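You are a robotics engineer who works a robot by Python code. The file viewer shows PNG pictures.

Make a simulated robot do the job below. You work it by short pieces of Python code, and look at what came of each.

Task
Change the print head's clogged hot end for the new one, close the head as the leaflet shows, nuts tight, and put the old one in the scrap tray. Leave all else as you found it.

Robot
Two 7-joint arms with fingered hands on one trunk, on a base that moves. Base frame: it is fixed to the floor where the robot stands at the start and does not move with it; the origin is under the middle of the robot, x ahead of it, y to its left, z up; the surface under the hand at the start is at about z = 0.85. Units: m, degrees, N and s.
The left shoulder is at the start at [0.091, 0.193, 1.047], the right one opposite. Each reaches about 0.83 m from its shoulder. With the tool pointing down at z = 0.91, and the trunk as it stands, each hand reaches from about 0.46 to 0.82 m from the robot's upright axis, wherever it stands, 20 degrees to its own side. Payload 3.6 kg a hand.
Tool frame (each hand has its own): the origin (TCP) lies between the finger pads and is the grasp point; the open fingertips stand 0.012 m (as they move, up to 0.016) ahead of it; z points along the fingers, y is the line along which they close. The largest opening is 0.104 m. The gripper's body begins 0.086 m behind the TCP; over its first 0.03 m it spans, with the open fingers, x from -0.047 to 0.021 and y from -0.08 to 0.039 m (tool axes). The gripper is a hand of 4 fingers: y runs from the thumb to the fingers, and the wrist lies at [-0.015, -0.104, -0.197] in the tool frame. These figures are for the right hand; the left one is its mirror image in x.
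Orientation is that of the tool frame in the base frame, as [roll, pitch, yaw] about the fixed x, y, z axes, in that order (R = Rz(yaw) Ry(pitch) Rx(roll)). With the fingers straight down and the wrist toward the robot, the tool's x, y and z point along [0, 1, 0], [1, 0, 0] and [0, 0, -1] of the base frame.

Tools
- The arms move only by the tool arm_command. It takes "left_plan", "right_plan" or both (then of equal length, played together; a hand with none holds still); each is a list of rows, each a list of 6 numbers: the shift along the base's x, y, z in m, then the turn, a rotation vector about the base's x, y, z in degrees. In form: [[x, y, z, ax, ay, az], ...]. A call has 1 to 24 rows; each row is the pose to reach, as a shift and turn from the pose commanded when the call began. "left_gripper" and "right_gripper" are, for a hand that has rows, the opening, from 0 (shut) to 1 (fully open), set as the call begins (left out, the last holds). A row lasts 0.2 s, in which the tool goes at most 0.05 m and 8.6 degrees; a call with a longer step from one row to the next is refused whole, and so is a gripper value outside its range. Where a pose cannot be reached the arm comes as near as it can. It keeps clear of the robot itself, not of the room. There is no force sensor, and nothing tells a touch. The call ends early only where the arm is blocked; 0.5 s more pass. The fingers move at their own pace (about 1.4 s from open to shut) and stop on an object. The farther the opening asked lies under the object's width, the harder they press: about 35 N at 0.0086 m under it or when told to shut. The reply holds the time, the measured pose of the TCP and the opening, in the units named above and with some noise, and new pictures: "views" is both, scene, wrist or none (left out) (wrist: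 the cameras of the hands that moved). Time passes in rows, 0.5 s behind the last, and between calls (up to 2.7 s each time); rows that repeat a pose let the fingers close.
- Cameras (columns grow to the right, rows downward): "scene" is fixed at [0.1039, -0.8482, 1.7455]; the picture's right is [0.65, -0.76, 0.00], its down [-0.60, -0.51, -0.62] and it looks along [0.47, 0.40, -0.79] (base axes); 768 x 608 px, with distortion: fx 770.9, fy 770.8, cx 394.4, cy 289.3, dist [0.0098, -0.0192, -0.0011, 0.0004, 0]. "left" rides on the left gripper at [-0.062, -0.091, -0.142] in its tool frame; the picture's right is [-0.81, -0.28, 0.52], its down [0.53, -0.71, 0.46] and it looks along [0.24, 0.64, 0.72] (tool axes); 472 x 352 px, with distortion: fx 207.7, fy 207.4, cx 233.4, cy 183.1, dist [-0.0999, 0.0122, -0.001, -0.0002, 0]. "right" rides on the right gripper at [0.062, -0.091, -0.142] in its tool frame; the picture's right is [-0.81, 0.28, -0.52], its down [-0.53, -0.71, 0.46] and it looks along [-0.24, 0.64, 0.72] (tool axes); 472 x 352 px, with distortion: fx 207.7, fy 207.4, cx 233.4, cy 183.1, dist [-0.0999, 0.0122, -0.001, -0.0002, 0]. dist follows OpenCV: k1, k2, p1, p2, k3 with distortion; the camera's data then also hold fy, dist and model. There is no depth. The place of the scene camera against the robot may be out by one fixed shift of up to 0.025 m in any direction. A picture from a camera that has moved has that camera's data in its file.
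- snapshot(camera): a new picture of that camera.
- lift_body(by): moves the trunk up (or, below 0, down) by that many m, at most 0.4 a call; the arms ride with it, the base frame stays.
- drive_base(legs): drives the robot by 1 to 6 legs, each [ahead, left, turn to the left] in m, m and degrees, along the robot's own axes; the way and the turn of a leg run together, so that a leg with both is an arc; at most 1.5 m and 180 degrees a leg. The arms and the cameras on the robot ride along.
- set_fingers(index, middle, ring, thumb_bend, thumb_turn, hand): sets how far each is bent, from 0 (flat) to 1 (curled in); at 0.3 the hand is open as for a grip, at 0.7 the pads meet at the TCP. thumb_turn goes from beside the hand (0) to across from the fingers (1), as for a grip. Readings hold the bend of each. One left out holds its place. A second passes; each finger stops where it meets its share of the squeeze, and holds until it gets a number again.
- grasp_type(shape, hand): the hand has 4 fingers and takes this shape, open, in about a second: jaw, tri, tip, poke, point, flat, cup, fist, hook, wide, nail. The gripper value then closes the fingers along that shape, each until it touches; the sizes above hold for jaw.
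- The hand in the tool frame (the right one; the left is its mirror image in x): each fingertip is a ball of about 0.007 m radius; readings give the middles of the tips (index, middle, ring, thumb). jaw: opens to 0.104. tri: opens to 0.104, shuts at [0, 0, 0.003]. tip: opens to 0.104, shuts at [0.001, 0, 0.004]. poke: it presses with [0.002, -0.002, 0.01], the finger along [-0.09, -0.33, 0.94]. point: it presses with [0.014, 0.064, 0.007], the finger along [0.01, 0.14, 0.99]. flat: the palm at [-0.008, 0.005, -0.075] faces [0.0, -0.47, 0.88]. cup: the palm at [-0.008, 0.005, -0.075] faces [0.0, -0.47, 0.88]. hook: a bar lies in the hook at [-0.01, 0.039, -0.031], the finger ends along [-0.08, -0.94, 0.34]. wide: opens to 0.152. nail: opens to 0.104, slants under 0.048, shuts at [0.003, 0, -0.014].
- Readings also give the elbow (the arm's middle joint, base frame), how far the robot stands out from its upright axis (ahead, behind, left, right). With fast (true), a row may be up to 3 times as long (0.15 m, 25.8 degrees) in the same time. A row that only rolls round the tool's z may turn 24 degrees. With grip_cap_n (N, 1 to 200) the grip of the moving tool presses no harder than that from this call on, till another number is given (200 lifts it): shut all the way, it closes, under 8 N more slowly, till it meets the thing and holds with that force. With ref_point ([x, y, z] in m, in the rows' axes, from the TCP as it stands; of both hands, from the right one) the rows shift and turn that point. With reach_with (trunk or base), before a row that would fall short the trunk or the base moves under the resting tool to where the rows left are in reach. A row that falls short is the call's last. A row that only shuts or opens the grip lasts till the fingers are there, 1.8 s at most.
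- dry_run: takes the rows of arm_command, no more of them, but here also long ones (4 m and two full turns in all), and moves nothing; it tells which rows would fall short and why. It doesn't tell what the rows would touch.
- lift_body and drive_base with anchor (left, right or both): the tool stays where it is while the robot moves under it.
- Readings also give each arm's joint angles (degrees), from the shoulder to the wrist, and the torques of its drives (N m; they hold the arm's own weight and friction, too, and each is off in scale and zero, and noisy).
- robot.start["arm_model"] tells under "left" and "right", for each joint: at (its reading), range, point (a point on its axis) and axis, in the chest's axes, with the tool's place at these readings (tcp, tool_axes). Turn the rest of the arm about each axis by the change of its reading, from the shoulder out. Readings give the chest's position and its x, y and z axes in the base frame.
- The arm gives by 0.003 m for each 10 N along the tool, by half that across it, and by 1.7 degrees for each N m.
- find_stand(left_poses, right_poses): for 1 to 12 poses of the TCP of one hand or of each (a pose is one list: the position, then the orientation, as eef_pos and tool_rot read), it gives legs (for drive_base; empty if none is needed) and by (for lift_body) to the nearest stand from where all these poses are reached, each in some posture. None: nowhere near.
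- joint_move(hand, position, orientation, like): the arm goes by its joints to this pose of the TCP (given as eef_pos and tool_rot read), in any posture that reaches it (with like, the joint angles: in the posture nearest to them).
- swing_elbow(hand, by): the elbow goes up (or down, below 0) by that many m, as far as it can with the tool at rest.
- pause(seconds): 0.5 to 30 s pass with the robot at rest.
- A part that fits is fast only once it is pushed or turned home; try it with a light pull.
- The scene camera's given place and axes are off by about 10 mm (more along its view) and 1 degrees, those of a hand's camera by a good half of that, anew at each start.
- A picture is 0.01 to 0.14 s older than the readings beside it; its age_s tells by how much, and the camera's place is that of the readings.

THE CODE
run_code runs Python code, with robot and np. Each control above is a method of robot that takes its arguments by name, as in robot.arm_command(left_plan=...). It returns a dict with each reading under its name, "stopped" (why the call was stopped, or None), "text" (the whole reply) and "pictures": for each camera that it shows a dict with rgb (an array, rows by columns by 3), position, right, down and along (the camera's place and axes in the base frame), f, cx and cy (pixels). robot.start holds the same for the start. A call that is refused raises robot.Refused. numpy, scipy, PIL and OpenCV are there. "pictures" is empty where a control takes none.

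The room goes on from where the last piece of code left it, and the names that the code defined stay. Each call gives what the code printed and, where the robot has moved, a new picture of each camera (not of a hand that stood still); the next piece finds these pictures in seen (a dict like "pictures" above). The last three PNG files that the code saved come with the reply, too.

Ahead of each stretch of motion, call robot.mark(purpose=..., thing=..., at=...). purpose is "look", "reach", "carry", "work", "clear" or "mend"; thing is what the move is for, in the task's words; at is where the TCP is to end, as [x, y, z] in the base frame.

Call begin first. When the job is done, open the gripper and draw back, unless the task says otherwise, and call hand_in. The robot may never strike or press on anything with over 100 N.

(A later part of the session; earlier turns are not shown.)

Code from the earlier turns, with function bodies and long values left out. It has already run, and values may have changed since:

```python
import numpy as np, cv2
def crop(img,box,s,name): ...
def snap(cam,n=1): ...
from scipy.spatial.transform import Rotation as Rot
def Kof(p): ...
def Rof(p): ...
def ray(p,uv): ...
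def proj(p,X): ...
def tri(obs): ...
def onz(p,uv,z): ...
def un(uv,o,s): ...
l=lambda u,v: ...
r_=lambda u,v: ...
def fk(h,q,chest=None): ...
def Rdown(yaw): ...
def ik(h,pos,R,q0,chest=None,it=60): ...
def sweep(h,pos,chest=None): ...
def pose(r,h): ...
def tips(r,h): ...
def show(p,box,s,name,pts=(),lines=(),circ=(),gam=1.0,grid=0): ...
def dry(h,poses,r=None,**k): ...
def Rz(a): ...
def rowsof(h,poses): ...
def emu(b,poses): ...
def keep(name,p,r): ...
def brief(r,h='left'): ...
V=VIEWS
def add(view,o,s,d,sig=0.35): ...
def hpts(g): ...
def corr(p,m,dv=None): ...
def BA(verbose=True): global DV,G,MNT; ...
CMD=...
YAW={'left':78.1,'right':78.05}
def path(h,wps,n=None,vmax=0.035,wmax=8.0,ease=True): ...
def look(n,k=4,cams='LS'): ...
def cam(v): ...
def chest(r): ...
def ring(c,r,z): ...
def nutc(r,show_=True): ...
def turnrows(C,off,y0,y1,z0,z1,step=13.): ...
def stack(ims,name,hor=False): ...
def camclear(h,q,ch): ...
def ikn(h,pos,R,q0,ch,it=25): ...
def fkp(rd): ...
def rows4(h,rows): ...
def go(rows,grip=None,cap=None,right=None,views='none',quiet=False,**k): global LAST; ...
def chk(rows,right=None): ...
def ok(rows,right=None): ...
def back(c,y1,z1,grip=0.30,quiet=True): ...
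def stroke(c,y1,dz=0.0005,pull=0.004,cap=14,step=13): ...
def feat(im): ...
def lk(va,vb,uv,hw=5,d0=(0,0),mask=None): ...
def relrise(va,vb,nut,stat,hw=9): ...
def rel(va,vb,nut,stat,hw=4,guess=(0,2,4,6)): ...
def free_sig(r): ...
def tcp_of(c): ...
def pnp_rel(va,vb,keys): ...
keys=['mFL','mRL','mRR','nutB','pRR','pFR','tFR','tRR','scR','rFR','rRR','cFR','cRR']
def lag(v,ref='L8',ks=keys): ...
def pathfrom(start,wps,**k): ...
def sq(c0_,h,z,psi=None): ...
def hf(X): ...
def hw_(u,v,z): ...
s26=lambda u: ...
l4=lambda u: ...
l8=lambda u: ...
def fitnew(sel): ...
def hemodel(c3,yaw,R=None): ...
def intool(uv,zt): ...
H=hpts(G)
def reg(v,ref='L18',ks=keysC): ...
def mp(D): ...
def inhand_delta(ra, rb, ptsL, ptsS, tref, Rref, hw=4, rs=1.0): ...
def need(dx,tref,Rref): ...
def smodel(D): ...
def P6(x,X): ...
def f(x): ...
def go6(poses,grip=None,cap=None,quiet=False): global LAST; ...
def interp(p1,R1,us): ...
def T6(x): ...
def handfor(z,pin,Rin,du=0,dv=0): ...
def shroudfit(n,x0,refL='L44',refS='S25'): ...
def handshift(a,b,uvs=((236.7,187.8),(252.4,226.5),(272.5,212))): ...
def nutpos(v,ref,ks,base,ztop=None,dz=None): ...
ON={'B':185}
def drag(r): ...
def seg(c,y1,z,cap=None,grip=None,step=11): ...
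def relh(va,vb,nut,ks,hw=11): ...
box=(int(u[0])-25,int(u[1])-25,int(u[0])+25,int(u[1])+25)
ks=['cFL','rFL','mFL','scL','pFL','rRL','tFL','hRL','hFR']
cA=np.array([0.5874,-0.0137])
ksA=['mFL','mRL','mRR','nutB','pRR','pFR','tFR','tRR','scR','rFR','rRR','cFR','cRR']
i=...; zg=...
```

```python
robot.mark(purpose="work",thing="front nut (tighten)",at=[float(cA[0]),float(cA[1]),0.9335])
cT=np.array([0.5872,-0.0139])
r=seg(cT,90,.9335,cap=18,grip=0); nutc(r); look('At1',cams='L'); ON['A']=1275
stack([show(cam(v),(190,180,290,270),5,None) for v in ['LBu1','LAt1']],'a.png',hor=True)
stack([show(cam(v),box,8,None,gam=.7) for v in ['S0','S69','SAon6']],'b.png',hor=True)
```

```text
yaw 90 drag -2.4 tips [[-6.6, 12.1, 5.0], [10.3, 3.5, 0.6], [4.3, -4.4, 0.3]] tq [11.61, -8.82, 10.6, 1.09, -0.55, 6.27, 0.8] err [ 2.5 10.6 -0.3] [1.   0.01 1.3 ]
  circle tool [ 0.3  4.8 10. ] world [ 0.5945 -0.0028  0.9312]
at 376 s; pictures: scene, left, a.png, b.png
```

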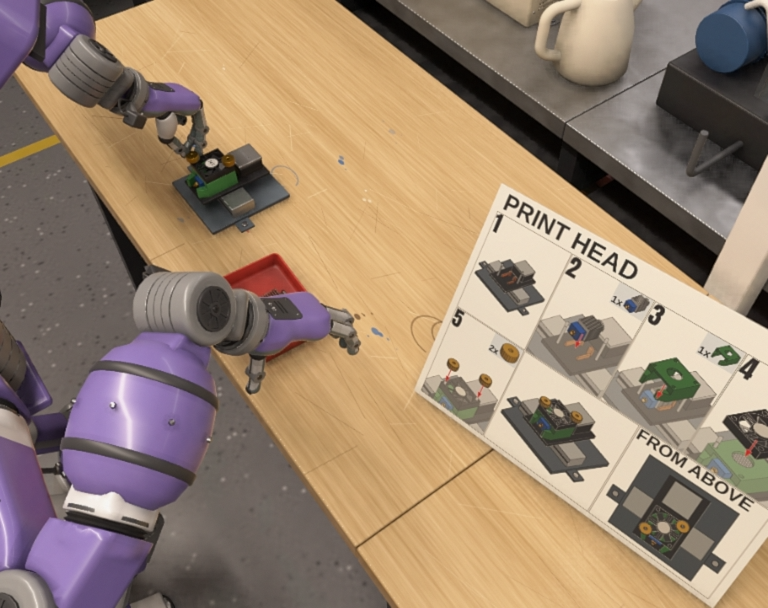

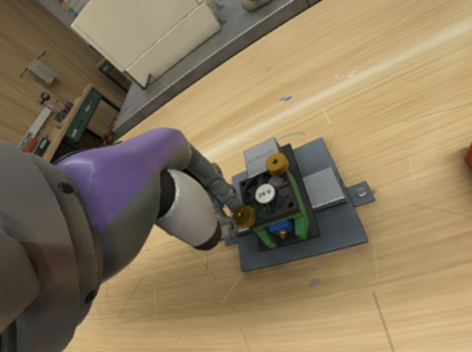

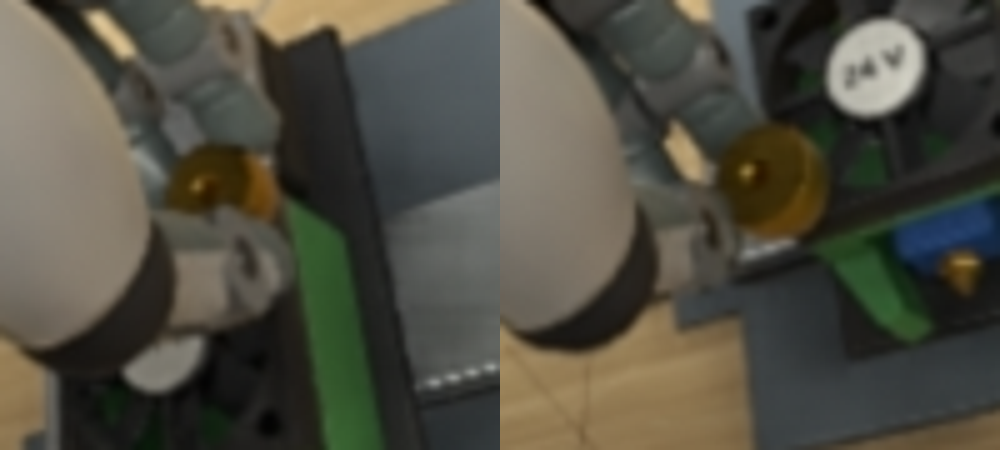

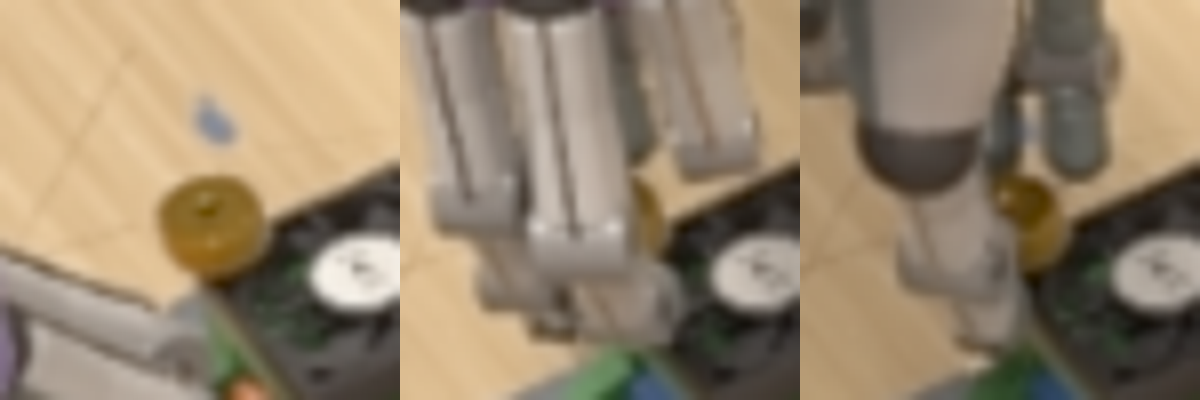

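```python
robot.mark(purpose="mend",thing="front nut (grip again for the last turn)",at=[float(cT[0]),float(cT[1]),0.9335])
r=go([(cT[0],cT[1],.9335,90)],grip=.30)
look('70',k=12)
def rim(v,g=(233,220)):
    a=V[v]['rgb'].astype(float); R_,G_,B_=a[...,0],a[...,1],a[...,2]
    s=(R_-B_)/(R_+B_+1); yy,xx=np.mgrid[:a.shape[0],:a.shape[1]]
    m=np.clip((s-.42)/.15,0,1)*(np.hypot(xx-g[0],yy-g[1])<16)
    return np.array([(m*xx).sum(),(m*yy).sum()])/m.sum(),m.sum()
for v in ['LBt0','LBu0','LBv0','LBw0','L15','L5','LAon3','LAon4','LAon5','LAon6','L69','L70']:
    uv,ar=rim(v); c=cam(v); t,R=tcp_of(c)
    print(v,uv.round(2),round(ar))
c=cam('L70'); t,R=tcp_of(c)
for i,n in enumerate('xyz'): print(n,(proj(c,t+R[:,i]*.001)-proj(c,t))[0].round(2))
stack([show(cam(v),(205,190,265,250),6,None,gam=.7) for v in ['LBw0','LAon6','L70']],'a.png',hor=True)
stack([show(cam(v),box,8,None,gam=.7) for v in ['S0','S70']],'b.png',hor=True)
print(lk('S0','S70',proj(cam('S0'),np.array(H['nutA'])-[0,0,.004])[0],5))
```

```text
stopped None t 377.7 left [0.5846, -0.005, 0.9317] [-179.4, -1.0, 91.2] w 0.0339 q [152.5, 41.5, -107.4, 132.6, 71.1, -86.3, 104.0]
  tips [[-0.006, 0.0228, 0.0029], [0.0083, 0.023, 0.0042], [0.0249, -0.0071, -0.0545], [0.0, -0.024, 0.0029]] bend [0.59, 0.58, 0.95, 0.58, 1.0] tq [14.24, -6.19, 10.16, -2.24, -2.2, 4.9, 0.68] elbow [0.494, 0.289, 1.186] chest [0.1777, -0.0313, 1.0833]
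  err mm [-2.6  8.9 -1.8] fk err [-2.3  9.  -1. ] deg [0.99 0.61 1.21]
LBt0 [232.95 219.96] 411
LBu0 [232.97 220.51] 430
LBv0 [232.58 220.23] 405
LBw0 [232.54 220.11] 396
L15 [233.44 220.62] 300
L5 [234.05 218.44] 429
LAon3 [233.55 220.15] 337
LAon4 [233.5  221.02] 333
LAon5 [232.75 220.84] 336
LAon6 [233.66 220.58] 342
L69 [234.33 221.22] 359
L70 [239.01 214.16] 252
x [-0.9   0.55]
y [-0.31 -0.91]
z [0.59 0.36]
(array([0.3684, 0.0107]), np.float64(0.4606264274224787))
at 378 s; pictures: scene, left, a.png, b.png
```

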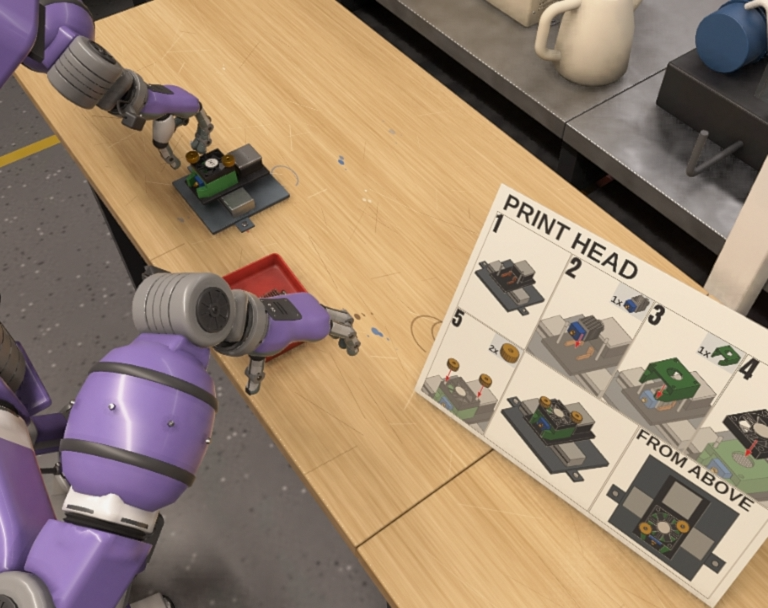

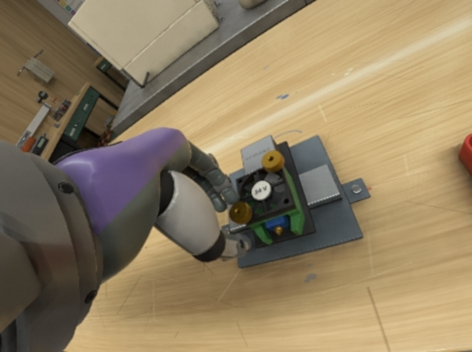

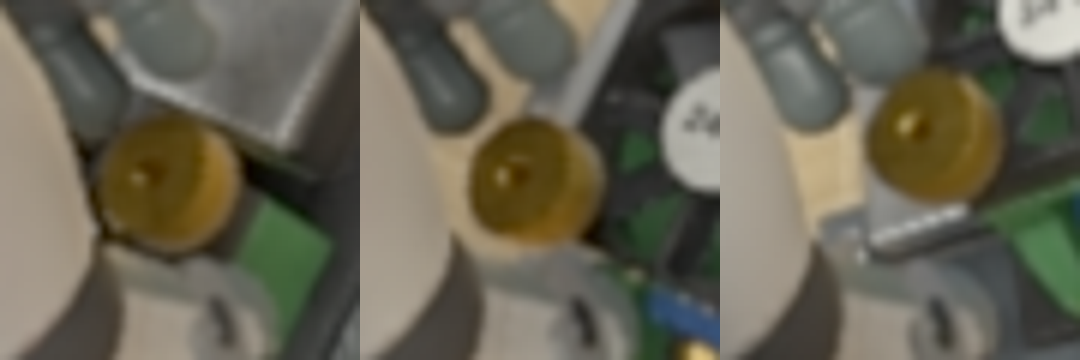

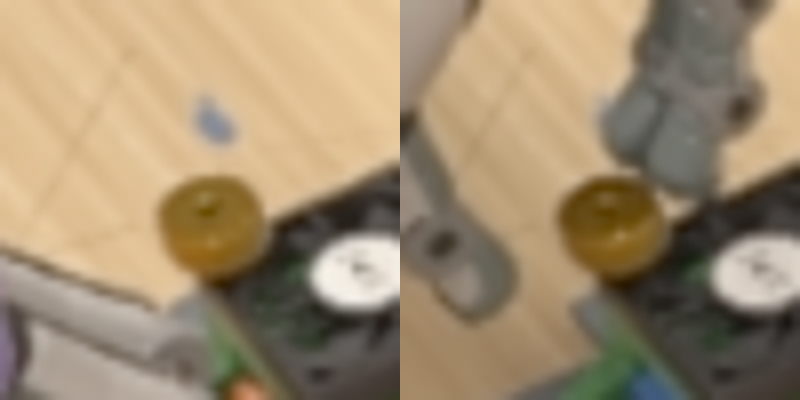

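```python
robot.mark(purpose="mend",thing="front nut (free the fingertip, grip higher)",at=[float(cT[0]),float(cT[1]),0.9355])
r=go([(.5855,-.007,.9345,91),(.586,-.008,.939,94),(cT[0],cT[1],.939,101),(cT[0],cT[1],.9355,105)])
look('71',k=16)
print(rim('L71'))
c,e,n=pnp_rel('L8','L71',keys); print(tcp_of(c)[0],e,n)
def top(v,u0,cols,rows_):
    a=V[v]['rgb'][...,2].astype(float); out=[]
    for x in cols:
        s=a[rows_[0]:rows_[1],x]; bg=s[:2].mean(); fg=s[-2:].mean(); out.append(rows_[0]+((s-fg)/(bg-fg)).sum())
    return np.array(out)
u=proj(cam('S0'),H['nutA'])[0]; print(u)
np.set_printoptions(linewidth=200)
for v in ['S0','S70','S71']:
    print(v); print(V[v]['rgb'][int(u[1])-9:int(u[1])+11,int(u[0])-9:int(u[0])+10,2].round().astype(int))
stack([show(cam(v),box,8,None,gam=.7) for v in ['S0','S70','S71']],'b.png',hor=True)
```

```text
stopped None t 379.0 left [0.5845, -0.0134, 0.9359] [-179.8, -0.1, 105.1] w 0.0318 q [149.5, 36.1, -103.5, 129.1, 74.4, -96.0, 117.4]
  tips [[-0.0089, 0.0235, 0.0037], [0.0083, 0.023, 0.0042], [0.0249, -0.0071, -0.0545], [0.0001, -0.0232, 0.0024]] bend [0.58, 0.58, 0.95, 0.58, 1.0] tq [13.64, -1.17, 4.96, -2.01, -0.48, -0.23, 0.04] elbow [0.5082, 0.2573, 1.18] chest [0.1787, -0.0331, 1.0828]
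  err mm [-2.7  0.5  0.4] fk err [-0.8  0.6  0.4] deg [0.04 0.22 0.1 ]
(array([235.0367, 220.158 ]), np.float64(320.69784502131677))
[ 0.5854 -0.0139  0.9375] 0.549866832688105 8
[191.5682 154.3138]
S0
[[128 124 118 113 115 123 125 124 125 119 118 118 112 121 128 120 119 120 121]
 [136 129 123 116 112 116 124 127 128 130 118 112 111 124 131 119 115 119 120]
 [132 132 128 121 114 112 116 123 125 127 129 127 126 130 129 121 112 111 114]
 [124 130 132 127 119 113 112 116 121 122 121 120 122 120 121 122 117 113 114]
 [121 125 132 133 125 117 113 114 119 124 121 116 116 116 116 119 120 117 113]
 [120 122 126 132 132 127 120 114 114 113 112 100 104 111 114 115 118 120 115]
 [119 119 122 127 134 134 115  79  56  40  37  34  37  50  82 108 114 118 118]
 [118 118 120 124 120  95  50  27  20  18  18  18  18  19  36  76 108 115 117]
 [116 117 120 118  82  40  18  17  24  41  31  20  21  20  18  38  88 114 117]
 [115 117 118  97  46  19  18  20  25  32  15  11  20  19  18  22  60 116 122]
 [115 116 116  79  28  17  20  19  12   0   0  15  20  20  20  23  47 114 110]
 [113 116 116  82  32  18  18  20  19  14  16  20  20  19  26  28  37  69  48]
 [109 113 114  86  36  17  16  16  17  14  16  17  20  20  22  26  36  48  18]
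 [120 118 115 101  52  21  15  14  16  17  25  21  22  21  19  23  38  49  20]
 [125 121 118 110  65  27  17  17  18  20  32  23  15  14  16  23  37  32  14]
 [123 123 121 116  86  40  18  13  11  10  12   9   9  13  18  26  33  18   9]
 [118 123 123 121 110  72  30  14  10  10   9   8  13  20  25  23  14   6   9]
 [118 120 124 122 121 109  68  39  23  16  18  18  20  19  13  10   6  12  12]
 [122 120 121 123 122 122 113  98  56  20  14   8   8   6  10  14  13  18  18]
 [124 124 122 124 125 126 127 121  80  32  10   0   2  10  19  21  19  22  24]]
S70
[[107 105 100  97 100 107 110 109 102  74  66  73  76  70  59  48  64  76  78]
 [113 108 104  99  97 100 108 111 104  71  57  65  65  58  50  52  72  76  78]
 [110 111 108 102  97  96 100 110 111  79  50  52  52  46  44  61  75  76  77]
 [101 107 111 107 101  96  97 103 112 102  65  39  34  32  39  65  75  76  77]
 [ 98 102 110 112 106 100  98 101 110 116  98  55  40  34  33  60  73  76  76]
 [ 96  98 103 109 112 110 106 102 100  98  93  80  84  67  38  49  64  71  74]
 [ 94  95  99 104 115 118 102  60  31  24  24  23  30  34  35  40  47  54  62]
 [ 92  93  96 102 102  81  39  11   0   1   1   0   4  10  18  35  53  41  39]
 [ 89  92  96  93  64  27   3   2  10  23  19   8   7   9   9  30  80  64  45]
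 [ 88  90  94  77  32   6   5   7   9  20  16   9   6   7   4  15  58  98  90]
 [ 87  89  91  59  15   5   8   8   3   0   0   4   5   3   4  13  39  98  99]
 [ 84  87  88  52  11   4   7   9   7   4   1   3   2   3  14  24  29  54  40]
 [ 80  84  86  62  21   6   6   7   6   3   2  13   7  14  26  25  27  34   9]
 [ 89  86  85  74  36  13   8   9   8   9  18  43  28  22  21  21  28  32  12]
 [ 92  88  86  81  46  18  12  14  14  18  23  22  14  14  17  21  29  24  11]
 [ 90  89  87  85  64  29  12  10   9  10  10   9  10  13  19  22  20  12   8]
 [ 87  88  88  87  80  52  24  11   9  10  10  10  14  20  25  18   8   4   6]
 [ 86  84  87  87  86  79  56  31  16  13  16  18  19  16  11   7   5   8   8]
 [ 84  81  84  86  86  86  83  73  37   8   7   8   5   2   5  11  12  13  13]
 [ 82  79  79  84  87  90  91  87  54  16   2   0   0   5  12  18  21  18  19]]
S71
[[ 99  96  92  89  91  99 102 102  98  67  51  57  62  70  65  51  33  37  72]
 [104  98  95  90  88  92 101 105 104  69  45  52  53  54  52  44  29  36  69]
 [100 100  97  93  88  88  94 102 104  78  45  40  42  43  41  34  22  32  66]
 [ 92  96  99  96  91  88  89  95 105 102  70  37  28  28  25  17  13  42  81]
 [ 89  92  98 100  95  90  90  94 102 110 100  68  50  45  35  24  31  71  88]
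 [ 86  87  92  97 100  99  96  93  92  90  89  82  89  93  88  78  83 106  98]
 [ 84  85  87  92 102 105  91  54  29  25  25  23  28  43  79 100 103 106  98]
 [ 83  82  85  90  89  71  34  10   4   9   6   2   2   5  25  61  94  99 102]
 [ 82  82  83  81  55  23   4   4  14  30  17   6   6   5   1  23  75  96 100]
 [ 84  82  83  67  28   5   4   6  11  25  10   4   5   6   1   8  50  98 102]
 [ 76  83  82  52  14   4   6   6   1   0   0   3   5   3   2  11  38  97  94]
 [ 56  75  79  45   9   3   5   6   5   2   0   2   1   2  11  21  29  53  37]
 [ 52  68  81  55  18   5   4   5   4   2   1  11   4  12  24  23  26  30   8]
 [ 53  60  80  67  34  12   7   7   6   5  14  38  24  19  19  20  26  28  10]
 [ 55  59  75  72  43  18  11  11  10  12  17  17  11  12  16  20  27  21   8]
 [ 57  56  60  67  53  29  12   7   7   6   6   5   8  11  17  21  19  10   6]
 [ 59  54  51  57  60  47  25  11  10   7   6   9  13  18  22  18   6   4   6]
 [ 62  54  52  53  59  64  51  27  16  14  15  17  17  14  11   6   4   8   8]
 [ 76  61  53  52  54  71  68  50  24   8   7   7   4   1   4  10  11  13  13]
 [ 89  72  55  52  52  66  73  59  37  16   3   0   0   1  10  17  19  17  17]]
at 379 s; pictures: scene, left, b.png
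```

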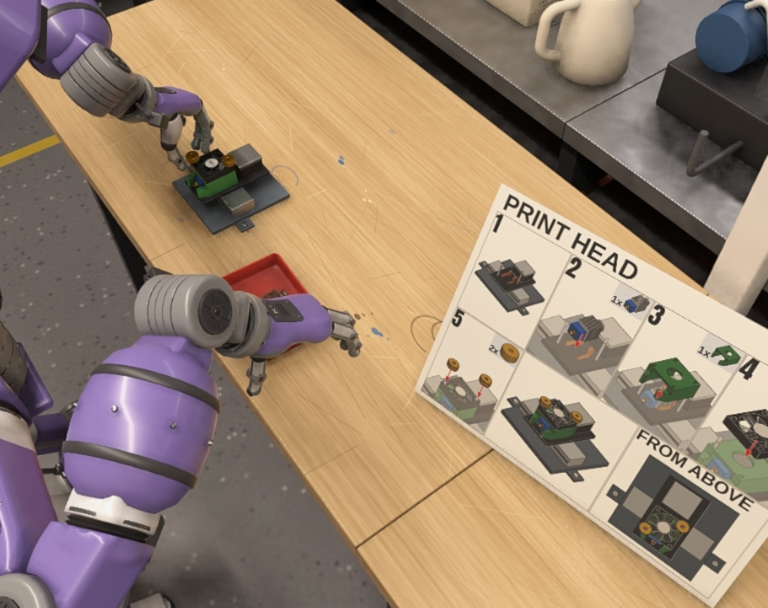

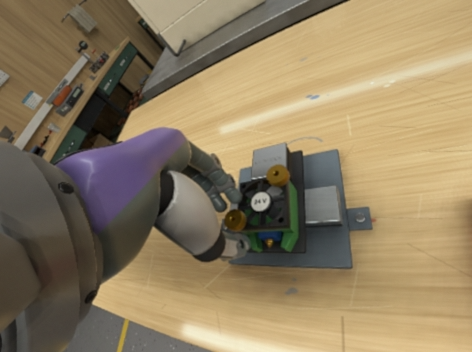

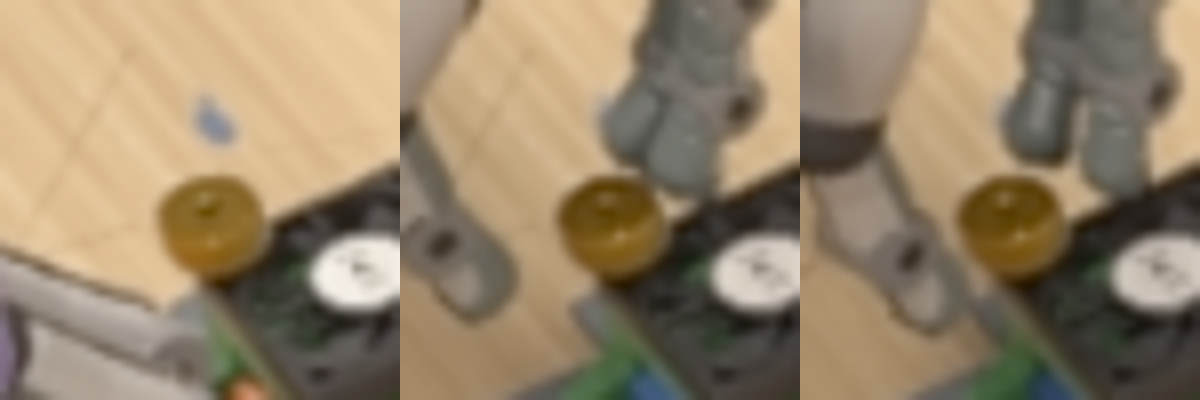

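```python
robot.mark(purpose="work",thing="front nut (tighten)",at=[0.5878,-0.0147,0.9352])
cT=np.array([0.5878,-0.0147])
go([(cT[0],cT[1],.9352,105)],quiet=True)
look('72',k=6,cams='L'); print(rim('L72'))
r=go([(cT[0],cT[1],.9352,y) for y in(105,101,93,85,81)],grip=0,cap=20); nutc(r); print('drag',drag(r))
look('At2',cams='L')
stack([show(cam(v),(190,180,290,270),5,None) for v in ['LBu1','LAt2','LBw1']],'a.png',hor=True)
```

```text
(array([234.5277, 221.2396]), np.float64(332.9526328115562))
stopped None t 381.7 left [0.5867, -0.0153, 0.9356] [180.0, -0.3, 80.7] w 0.011 q [147.9, 45.5, -102.2, 133.4, 68.0, -83.0, 92.6]
  tips [[-0.0101, 0.0087, 0.0043], [0.0091, 0.0121, 0.0029], [0.0244, -0.0065, -0.0638], [-0.0009, -0.0149, 0.0018]] bend [0.68, 0.67, 1.0, 0.64, 1.0] tq [13.66, -0.41, 5.74, -2.16, -1.18, -0.15, 0.06] elbow [0.4904, 0.3045, 1.1609] chest [0.1786, -0.0333, 1.0827]
  err mm [-1.1 -0.6  0.4] fk err [-0.6  0.6 -0.2] deg [ 0.3  -0.05 -0.3 ]
  circle tool [ 1.4 -0.4 14.7] world [ 0.5865 -0.0138  0.9326]
drag 0.4000000000000004
at 382 s; pictures: scene, left, a.png
```

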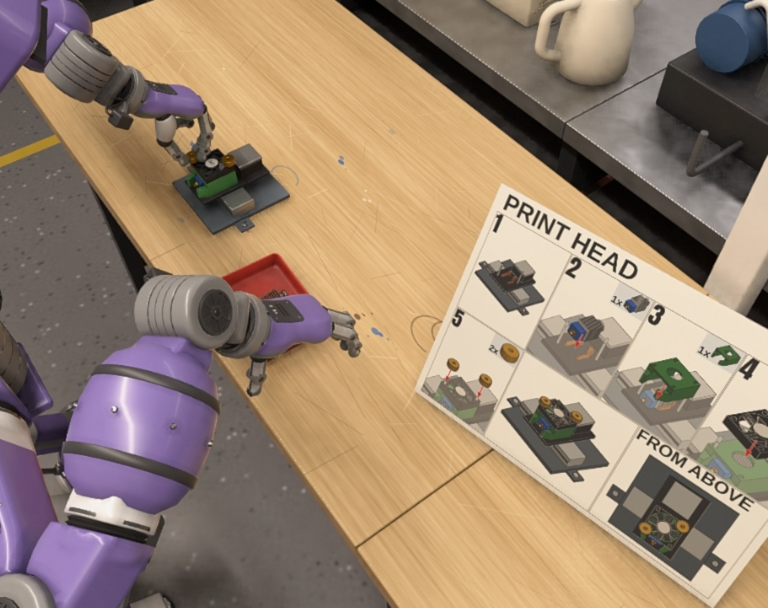

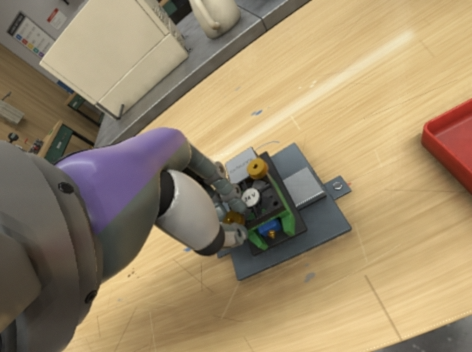

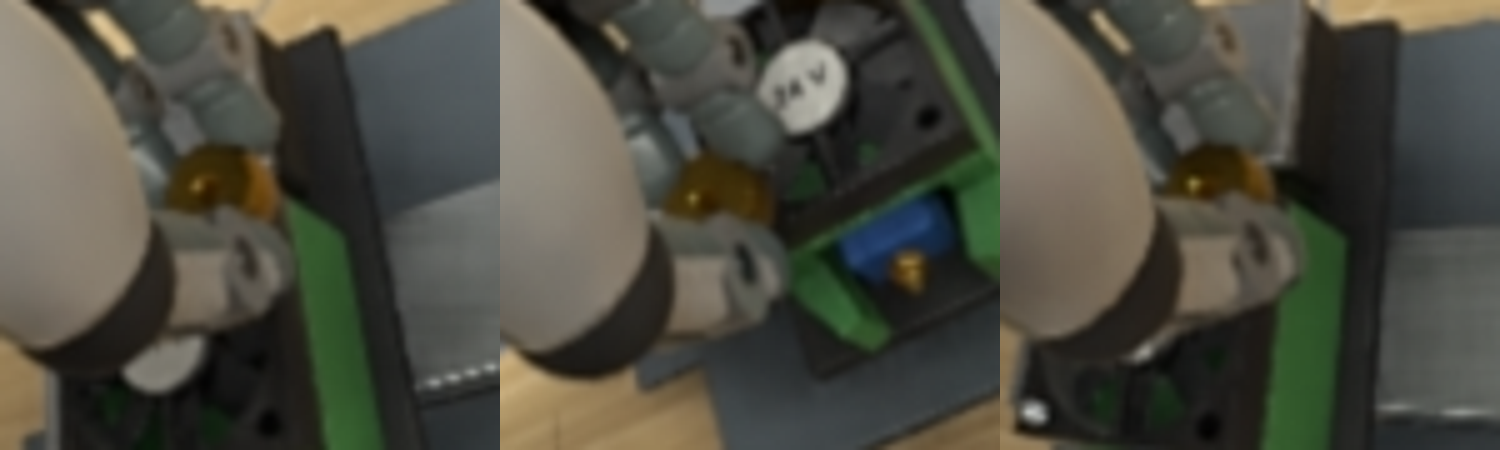

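```python
def seg2(c,y1,z,cap=None):
    p0=CMD['left'][0]; y0=YAW['left']; n=int(np.ceil(abs(y1-y0)/8.4)); rows=[]
    for t in np.arange(1,n+1)/n:
        rows.append((p0[0]+(c[0]-p0[0])*t,p0[1]+(c[1]-p0[1])*t,p0[2]+(z-p0[2])*t,y0+(y1-y0)*t))
    ok(rows); r=go(rows,cap=cap,quiet=True); p,R=pose(r,'left'); er=np.degrees(Rot.from_matrix(R@CMD['left'][1].T).as_rotvec())
    print('yaw',y1,'drag',round(drag(r),1),'tips',(np.array(r['left_fingertips'])[[0,1,3]]*1000).round(1).tolist(),'tq',r['left_joint torques'],'err',((p-CMD['left'][0])*1000).round(1),er.round(2)); return r
def resist(r):
    p,R=pose(r,'left'); return abs(drag(r))>2.3 or np.linalg.norm((p-CMD['left'][0])[:2])>.0028
cT=np.array([0.5874,-0.0139])
r=seg2(cT,40,.9351); look('At3',cams='L'); vs=['LAt2','LAt3']
if not resist(r):
    r=seg2(cT,-2,.9351); look('At4',cams='L'); vs.append('LAt4')
    if not resist(r):
        r=seg2(cT,-44,.9351); look('At5',cams='L'); vs.append('LAt5')
stack([show(cam(v),(190,180,290,270),4,None) for v in vs],'a.png',hor=True)
```

```text
yaw 40 drag 0.1 tips [[-10.1, 8.7, 4.3], [8.5, 11.9, 3.4], [-0.9, -14.9, 1.8]] tq [11.88, -0.89, 5.68, -2.64, -0.55, 0.36, -0.03] err [-2.3 -0.8 -0.4] [ 0.12 -0.29 -0.  ]
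yaw -2 drag -1.6 tips [[-10.1, 8.7, 4.3], [8.5, 11.9, 3.4], [0.8, -13.9, 1.7]] tq [12.91, -1.72, 6.69, -0.96, 0.49, 0.63, 0.12] err [-2.4 -0.4 -0.5] [-0.6   0.02 -0.  ]
yaw -44 drag -0.3 tips [[-10.1, 8.7, 4.3], [8.5, 11.9, 3.4], [-0.5, -13.9, 2.5]] tq [15.04, -1.63, 6.22, 0.41, 1.24, 0.28, 0.06] err [-2.  -0.3 -0.5] [-0.36  0.21 -0.2 ]
at 386 s; pictures: scene, left, a.png
```

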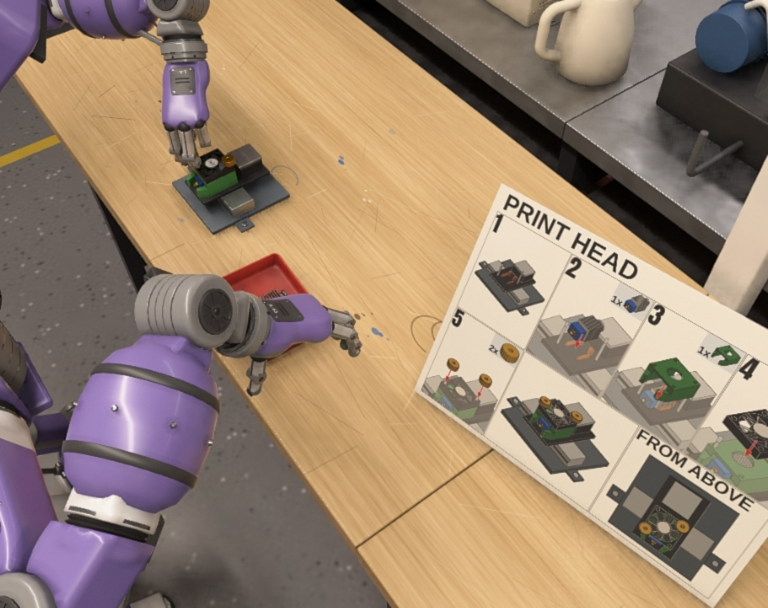

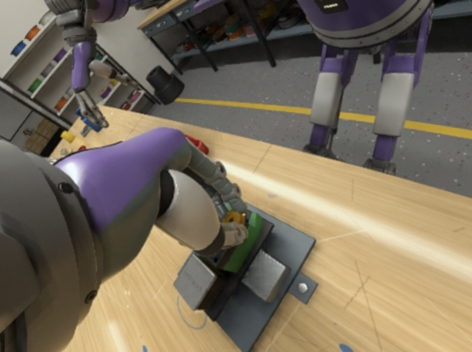

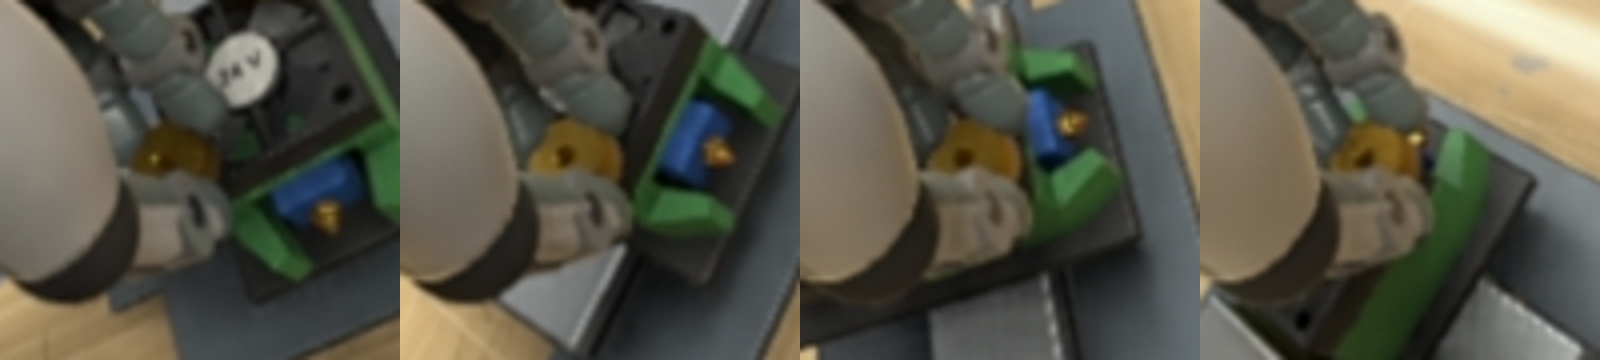

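```python
ON['A']=1425
back(np.array([0.5874,-0.0139]),105,.9350)
look('73',k=16)
print(rim('L73'),relh('L71','L73','nutA',ksA),relh('L72','L73','nutA',ksA))
for v in ['S73']:
    print(v); print(V[v]['rgb'][int(u[1])-5:int(u[1])+11,int(u[0])-9:int(u[0])+10,2].round().astype(int))
for k in ['nutA','nutB','mFR','rFR']:
    X=np.array(H[k])-([0,0,.004] if 'nut' in k else 0)
    print(k,lk('S71','S73',proj(cam('S71'),X)[0],6))
bx=(int(u[0])-12,int(u[1])-9,int(u[0])+12,int(u[1])+15)
stack([show(cam(v),bx,16,None,gam=.7) for v in ['S0','S70','S71','S73']],'b.png',hor=True)
stack([show(cam(v),(215,200,255,240),12,None,gam=.7) for v in ['L71','L72','L73']],'a.png',hor=True)
```

```text
(array([234.5972, 219.9799]), np.float64(319.05865682912986)) dz -0.29 side 0.04 q 0.970 pnp 0.05/13 dz -0.53 side -0.21 q 0.961 pnp 0.07/13
S73
[[ 90  93 100 103  97  92  91  95 104 104  78  51  34  29  20  10  36  90  93]
 [ 86  88  93  99 101  99  97  96  97  99  90  80  61  47  36  42  76 114  98]
 [ 84  85  88  93 103 106  94  68  39  30  27  26  21  34  72 102 109 112 101]
 [ 83  82  85  91  92  72  35  15   5   7   7   3   5   9  25  63  99 103 106]
 [ 80  82  84  85  62  26   4   3  12  29  20   6   6   6   1  25  79 100 103]
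 [ 81  81  84  70  31   6   5   6   9  24  12   4   6   6   1  12  57 101 104]
 [ 84  82  82  59  20   6   6   6   1   0   0   5   5   3   3  15  43 100  99]
 [ 75  84  80  51  13   4   6   7   5   3   3   4   4   2   8  18  26  52  39]
 [ 54  73  81  60  23   6   4   4   4   4   3   2   7  14  24  22  23  25   4]
 [ 51  63  81  69  33  12   6   6   6   9  12   9  17  20  18  18  24  27   8]
 [ 55  59  81  75  45  18  10  10  11  15  21  14  10  11  13  17  23  21   8]
 [ 56  54  67  76  59  28  11   6   6   6   7   5   5   9  14  19  18   9   5]
 [ 58  52  51  64  70  49  23   8   5   5   4   5  10  16  20  17   7   2   4]
 [ 59  53  46  47  66  72  55  26  11   9  10  15  15  15  13   8   3   5   6]
 [ 63  56  50  45  57  79  77  59  29  12   8  10   5   1   4   8  11  12  12]
 [ 78  64  52  46  46  69  86  71  42  15   5   1   0   0   9  18  23  20  20]]
nutA (array([0.0547, 0.0808]), np.float64(0.9431667221640456))
nutB (array([-0.0178, -0.011 ]), np.float64(0.9958935926853306))
mFR (array([ 0.0189, -0.0033]), np.float64(0.999482822165588))
rFR (array([-0.0259, -0.0319]), np.float64(0.9990573908081467))
at 388 s; pictures: scene, left, b.png, a.png
```

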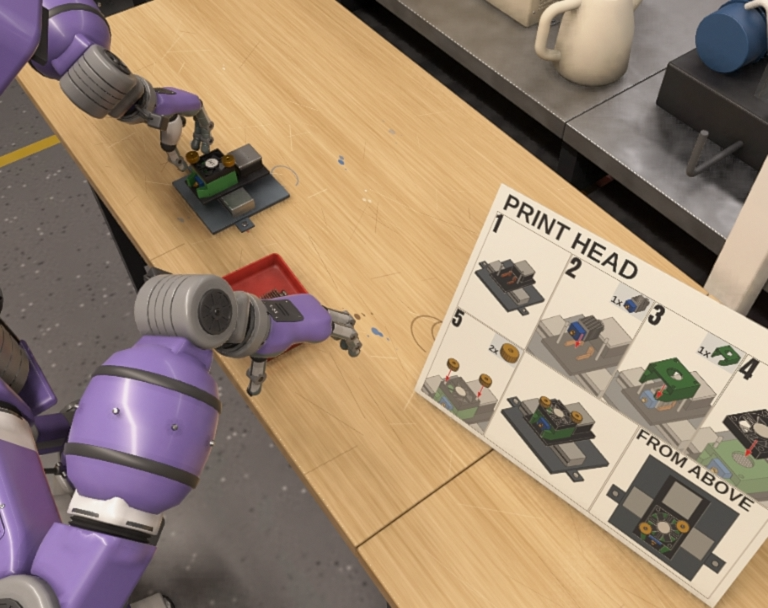

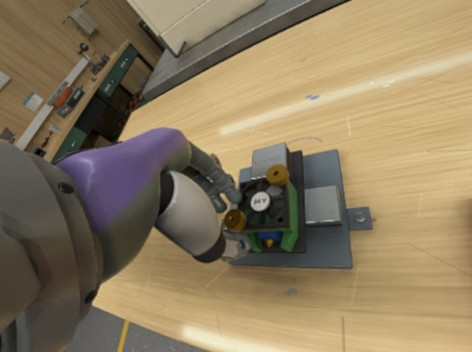

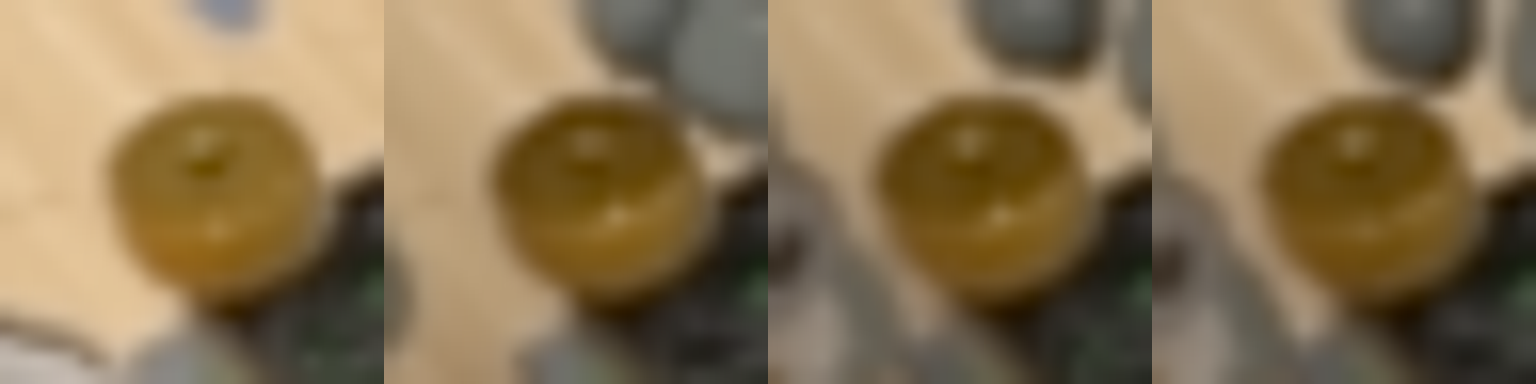

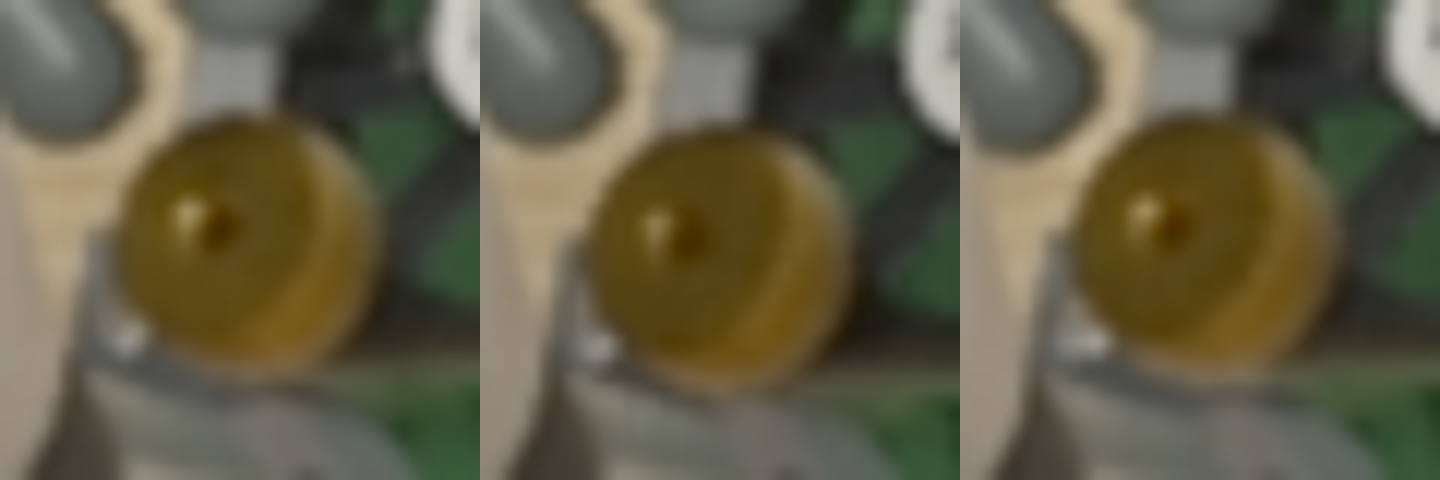

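```python
cT=np.array([0.5874,-0.0139])
r=go([(cT[0],cT[1],z,y) for z,y in((.935,105),(.9347,100),(.9347,90),(.9347,79),(.9347,68),(.9347,62))],grip=0,cap=20); nutc(r); print('drag',drag(r))
look('At6',cams='L'); vs=['LAt6']
for k,y in enumerate((26,-10,-45)):
    if resist(r): break
    r=seg2(cT,y,.9347); look('At%d'%(7+k),cams='L'); vs.append('LAt%d'%(7+k))
stack([show(cam(v),(190,180,290,270),4,None) for v in vs],'a.png',hor=True)
```

```text
stopped None t 390.8 left [0.5867, -0.0136, 0.9344] [179.9, -0.5, 61.8] w 0.0125 q [150.1, 52.3, -104.9, 133.3, 70.4, -68.5, 70.3]
  tips [[-0.0102, 0.0121, 0.0043], [0.0096, 0.0104, 0.003], [0.0248, -0.0056, -0.0644], [-0.0015, -0.0145, 0.002]] bend [0.66, 0.68, 1.0, 0.63, 1.0] tq [11.46, -2.55, 5.68, -0.58, -0.05, 0.98, 0.13] elbow [0.4728, 0.3356, 1.1533] chest [0.1789, -0.0337, 1.0816]
  err mm [-0.7  0.3 -0.3] fk err [-0.6  0.5  0.6] deg [ 0.39 -0.32 -0.2 ]
  circle tool [-1.2  0.3 14.8] world [ 0.5864 -0.0148  0.9313]
drag 1.1999999999999993
yaw 26 drag 3.0 tips [[-8.9, 10.7, 3.5], [9.6, 10.4, 3.0], [-2.7, -14.5, 1.8]] tq [11.99, -2.24, 6.13, -1.6, 0.0, 1.0, -0.01] err [-2.2  0.9  0. ] [-0.27 -0.13 -0.  ]
at 392 s; pictures: scene, left, a.png
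```

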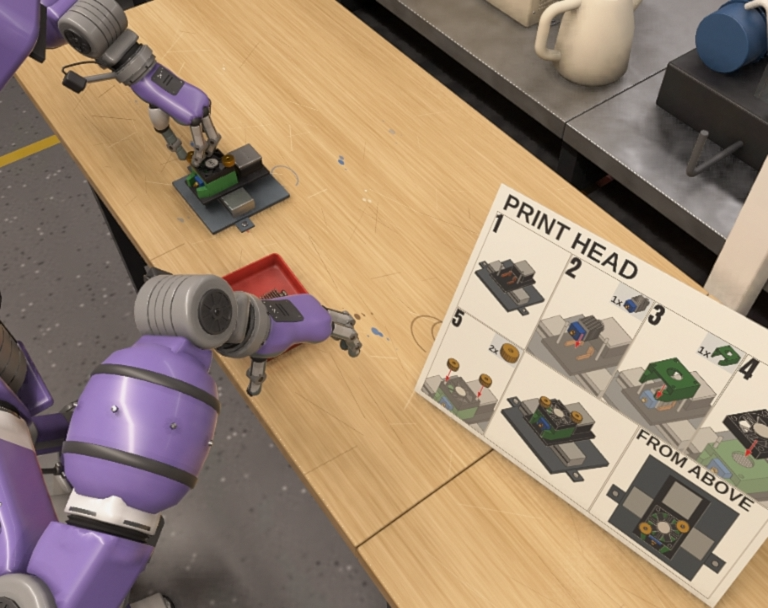

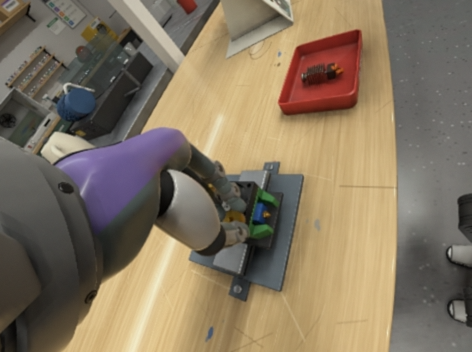

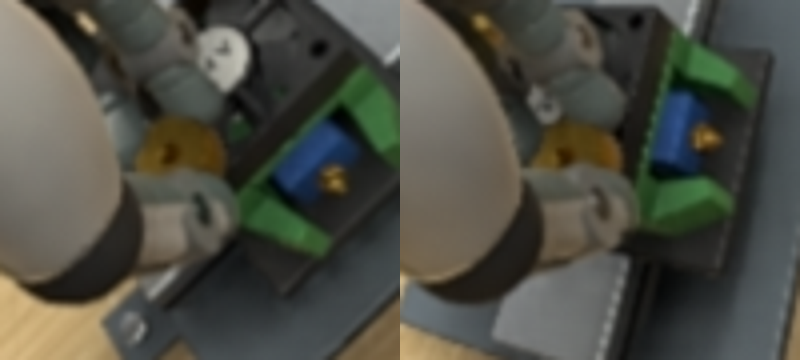

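```python
r=seg2(cT,10,.9347); look('At8',k=8,cams='L')
stack([show(cam(v),(190,180,290,270),5,None) for v in ['LAt6','LAt7','LAt8']],'a.png',hor=True)
```

```text
yaw 10 drag 2.5 tips [[-8.9, 10.7, 3.5], [9.9, 11.2, 3.1], [-2.0, -12.3, 1.8]] tq [12.35, -2.62, 6.49, -1.4, 0.09, 0.9, 0.01] err [-2.5  1.3  0.1] [-0.46 -0.29  0.4 ]
at 393 s; pictures: scene, left, a.png
```

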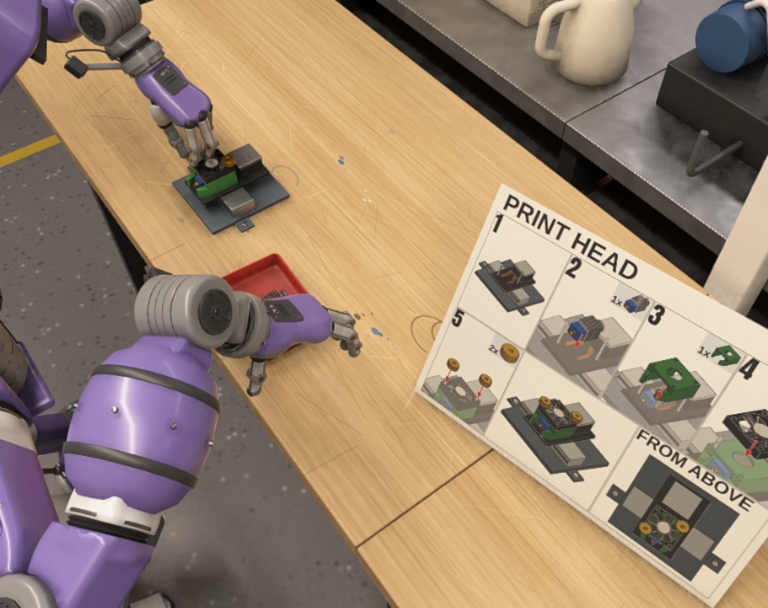

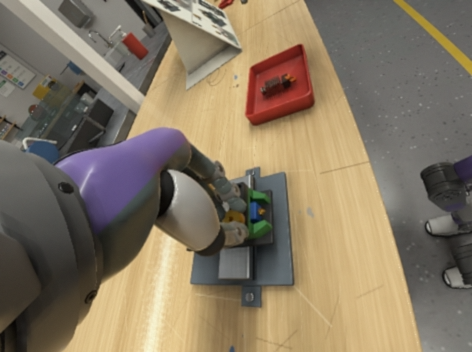

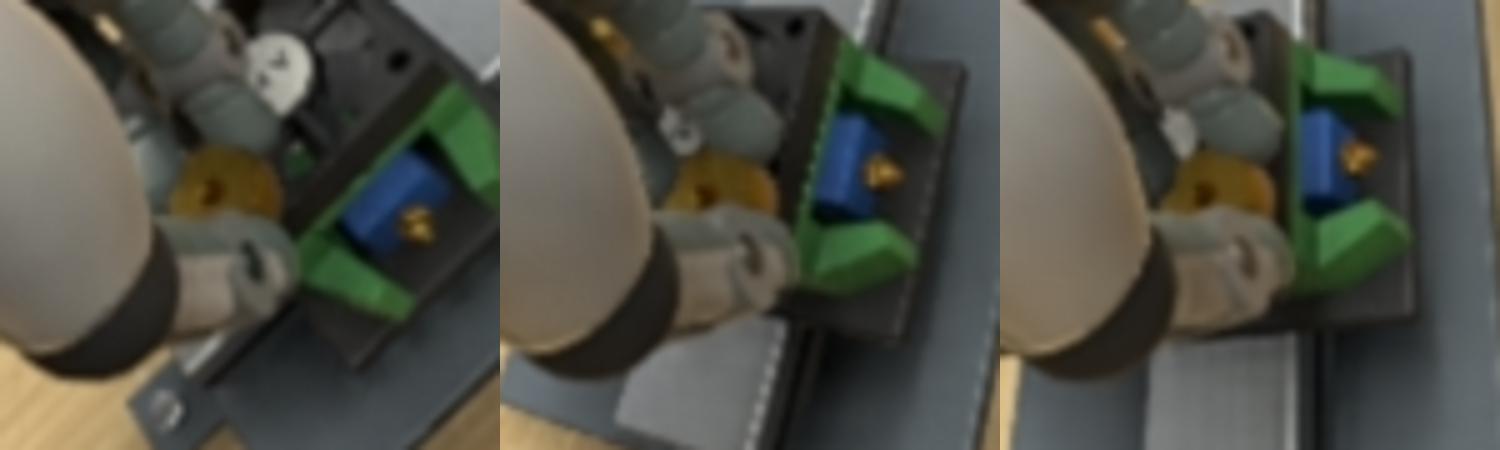

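```python
r=seg2(cT,-17,.9347); look('At9',k=8,cams='L'); vs=['LAt8','LAt9']
if abs(drag(r))<4.5:
    r=seg2(cT,-42,.9347); look('At10',k=8,cams='L'); vs.append('LAt10')
stack([show(cam(v),(190,180,290,270),5,None) for v in vs],'a.png',hor=True)
```

```text
yaw -17 drag 1.2 tips [[-9.3, 10.4, 3.7], [9.2, 11.0, 4.0], [-1.2, -14.3, 1.9]] tq [14.26, -1.64, 6.92, -1.0, 0.57, 0.61, -0.03] err [-2.1  1.3  0.3] [-0.41  0.02  0.4 ]
yaw -42 drag -6.2 tips [[-10.2, 10.3, 3.5], [9.3, 11.0, 3.0], [5.7, -12.7, 1.4]] tq [14.98, -0.56, 5.91, -0.02, 0.97, -0.52, 0.13] err [-0.9 -0.7 -0.2] [-0.56 -0.17  0.1 ]
at 395 s; pictures: scene, left, a.png
```

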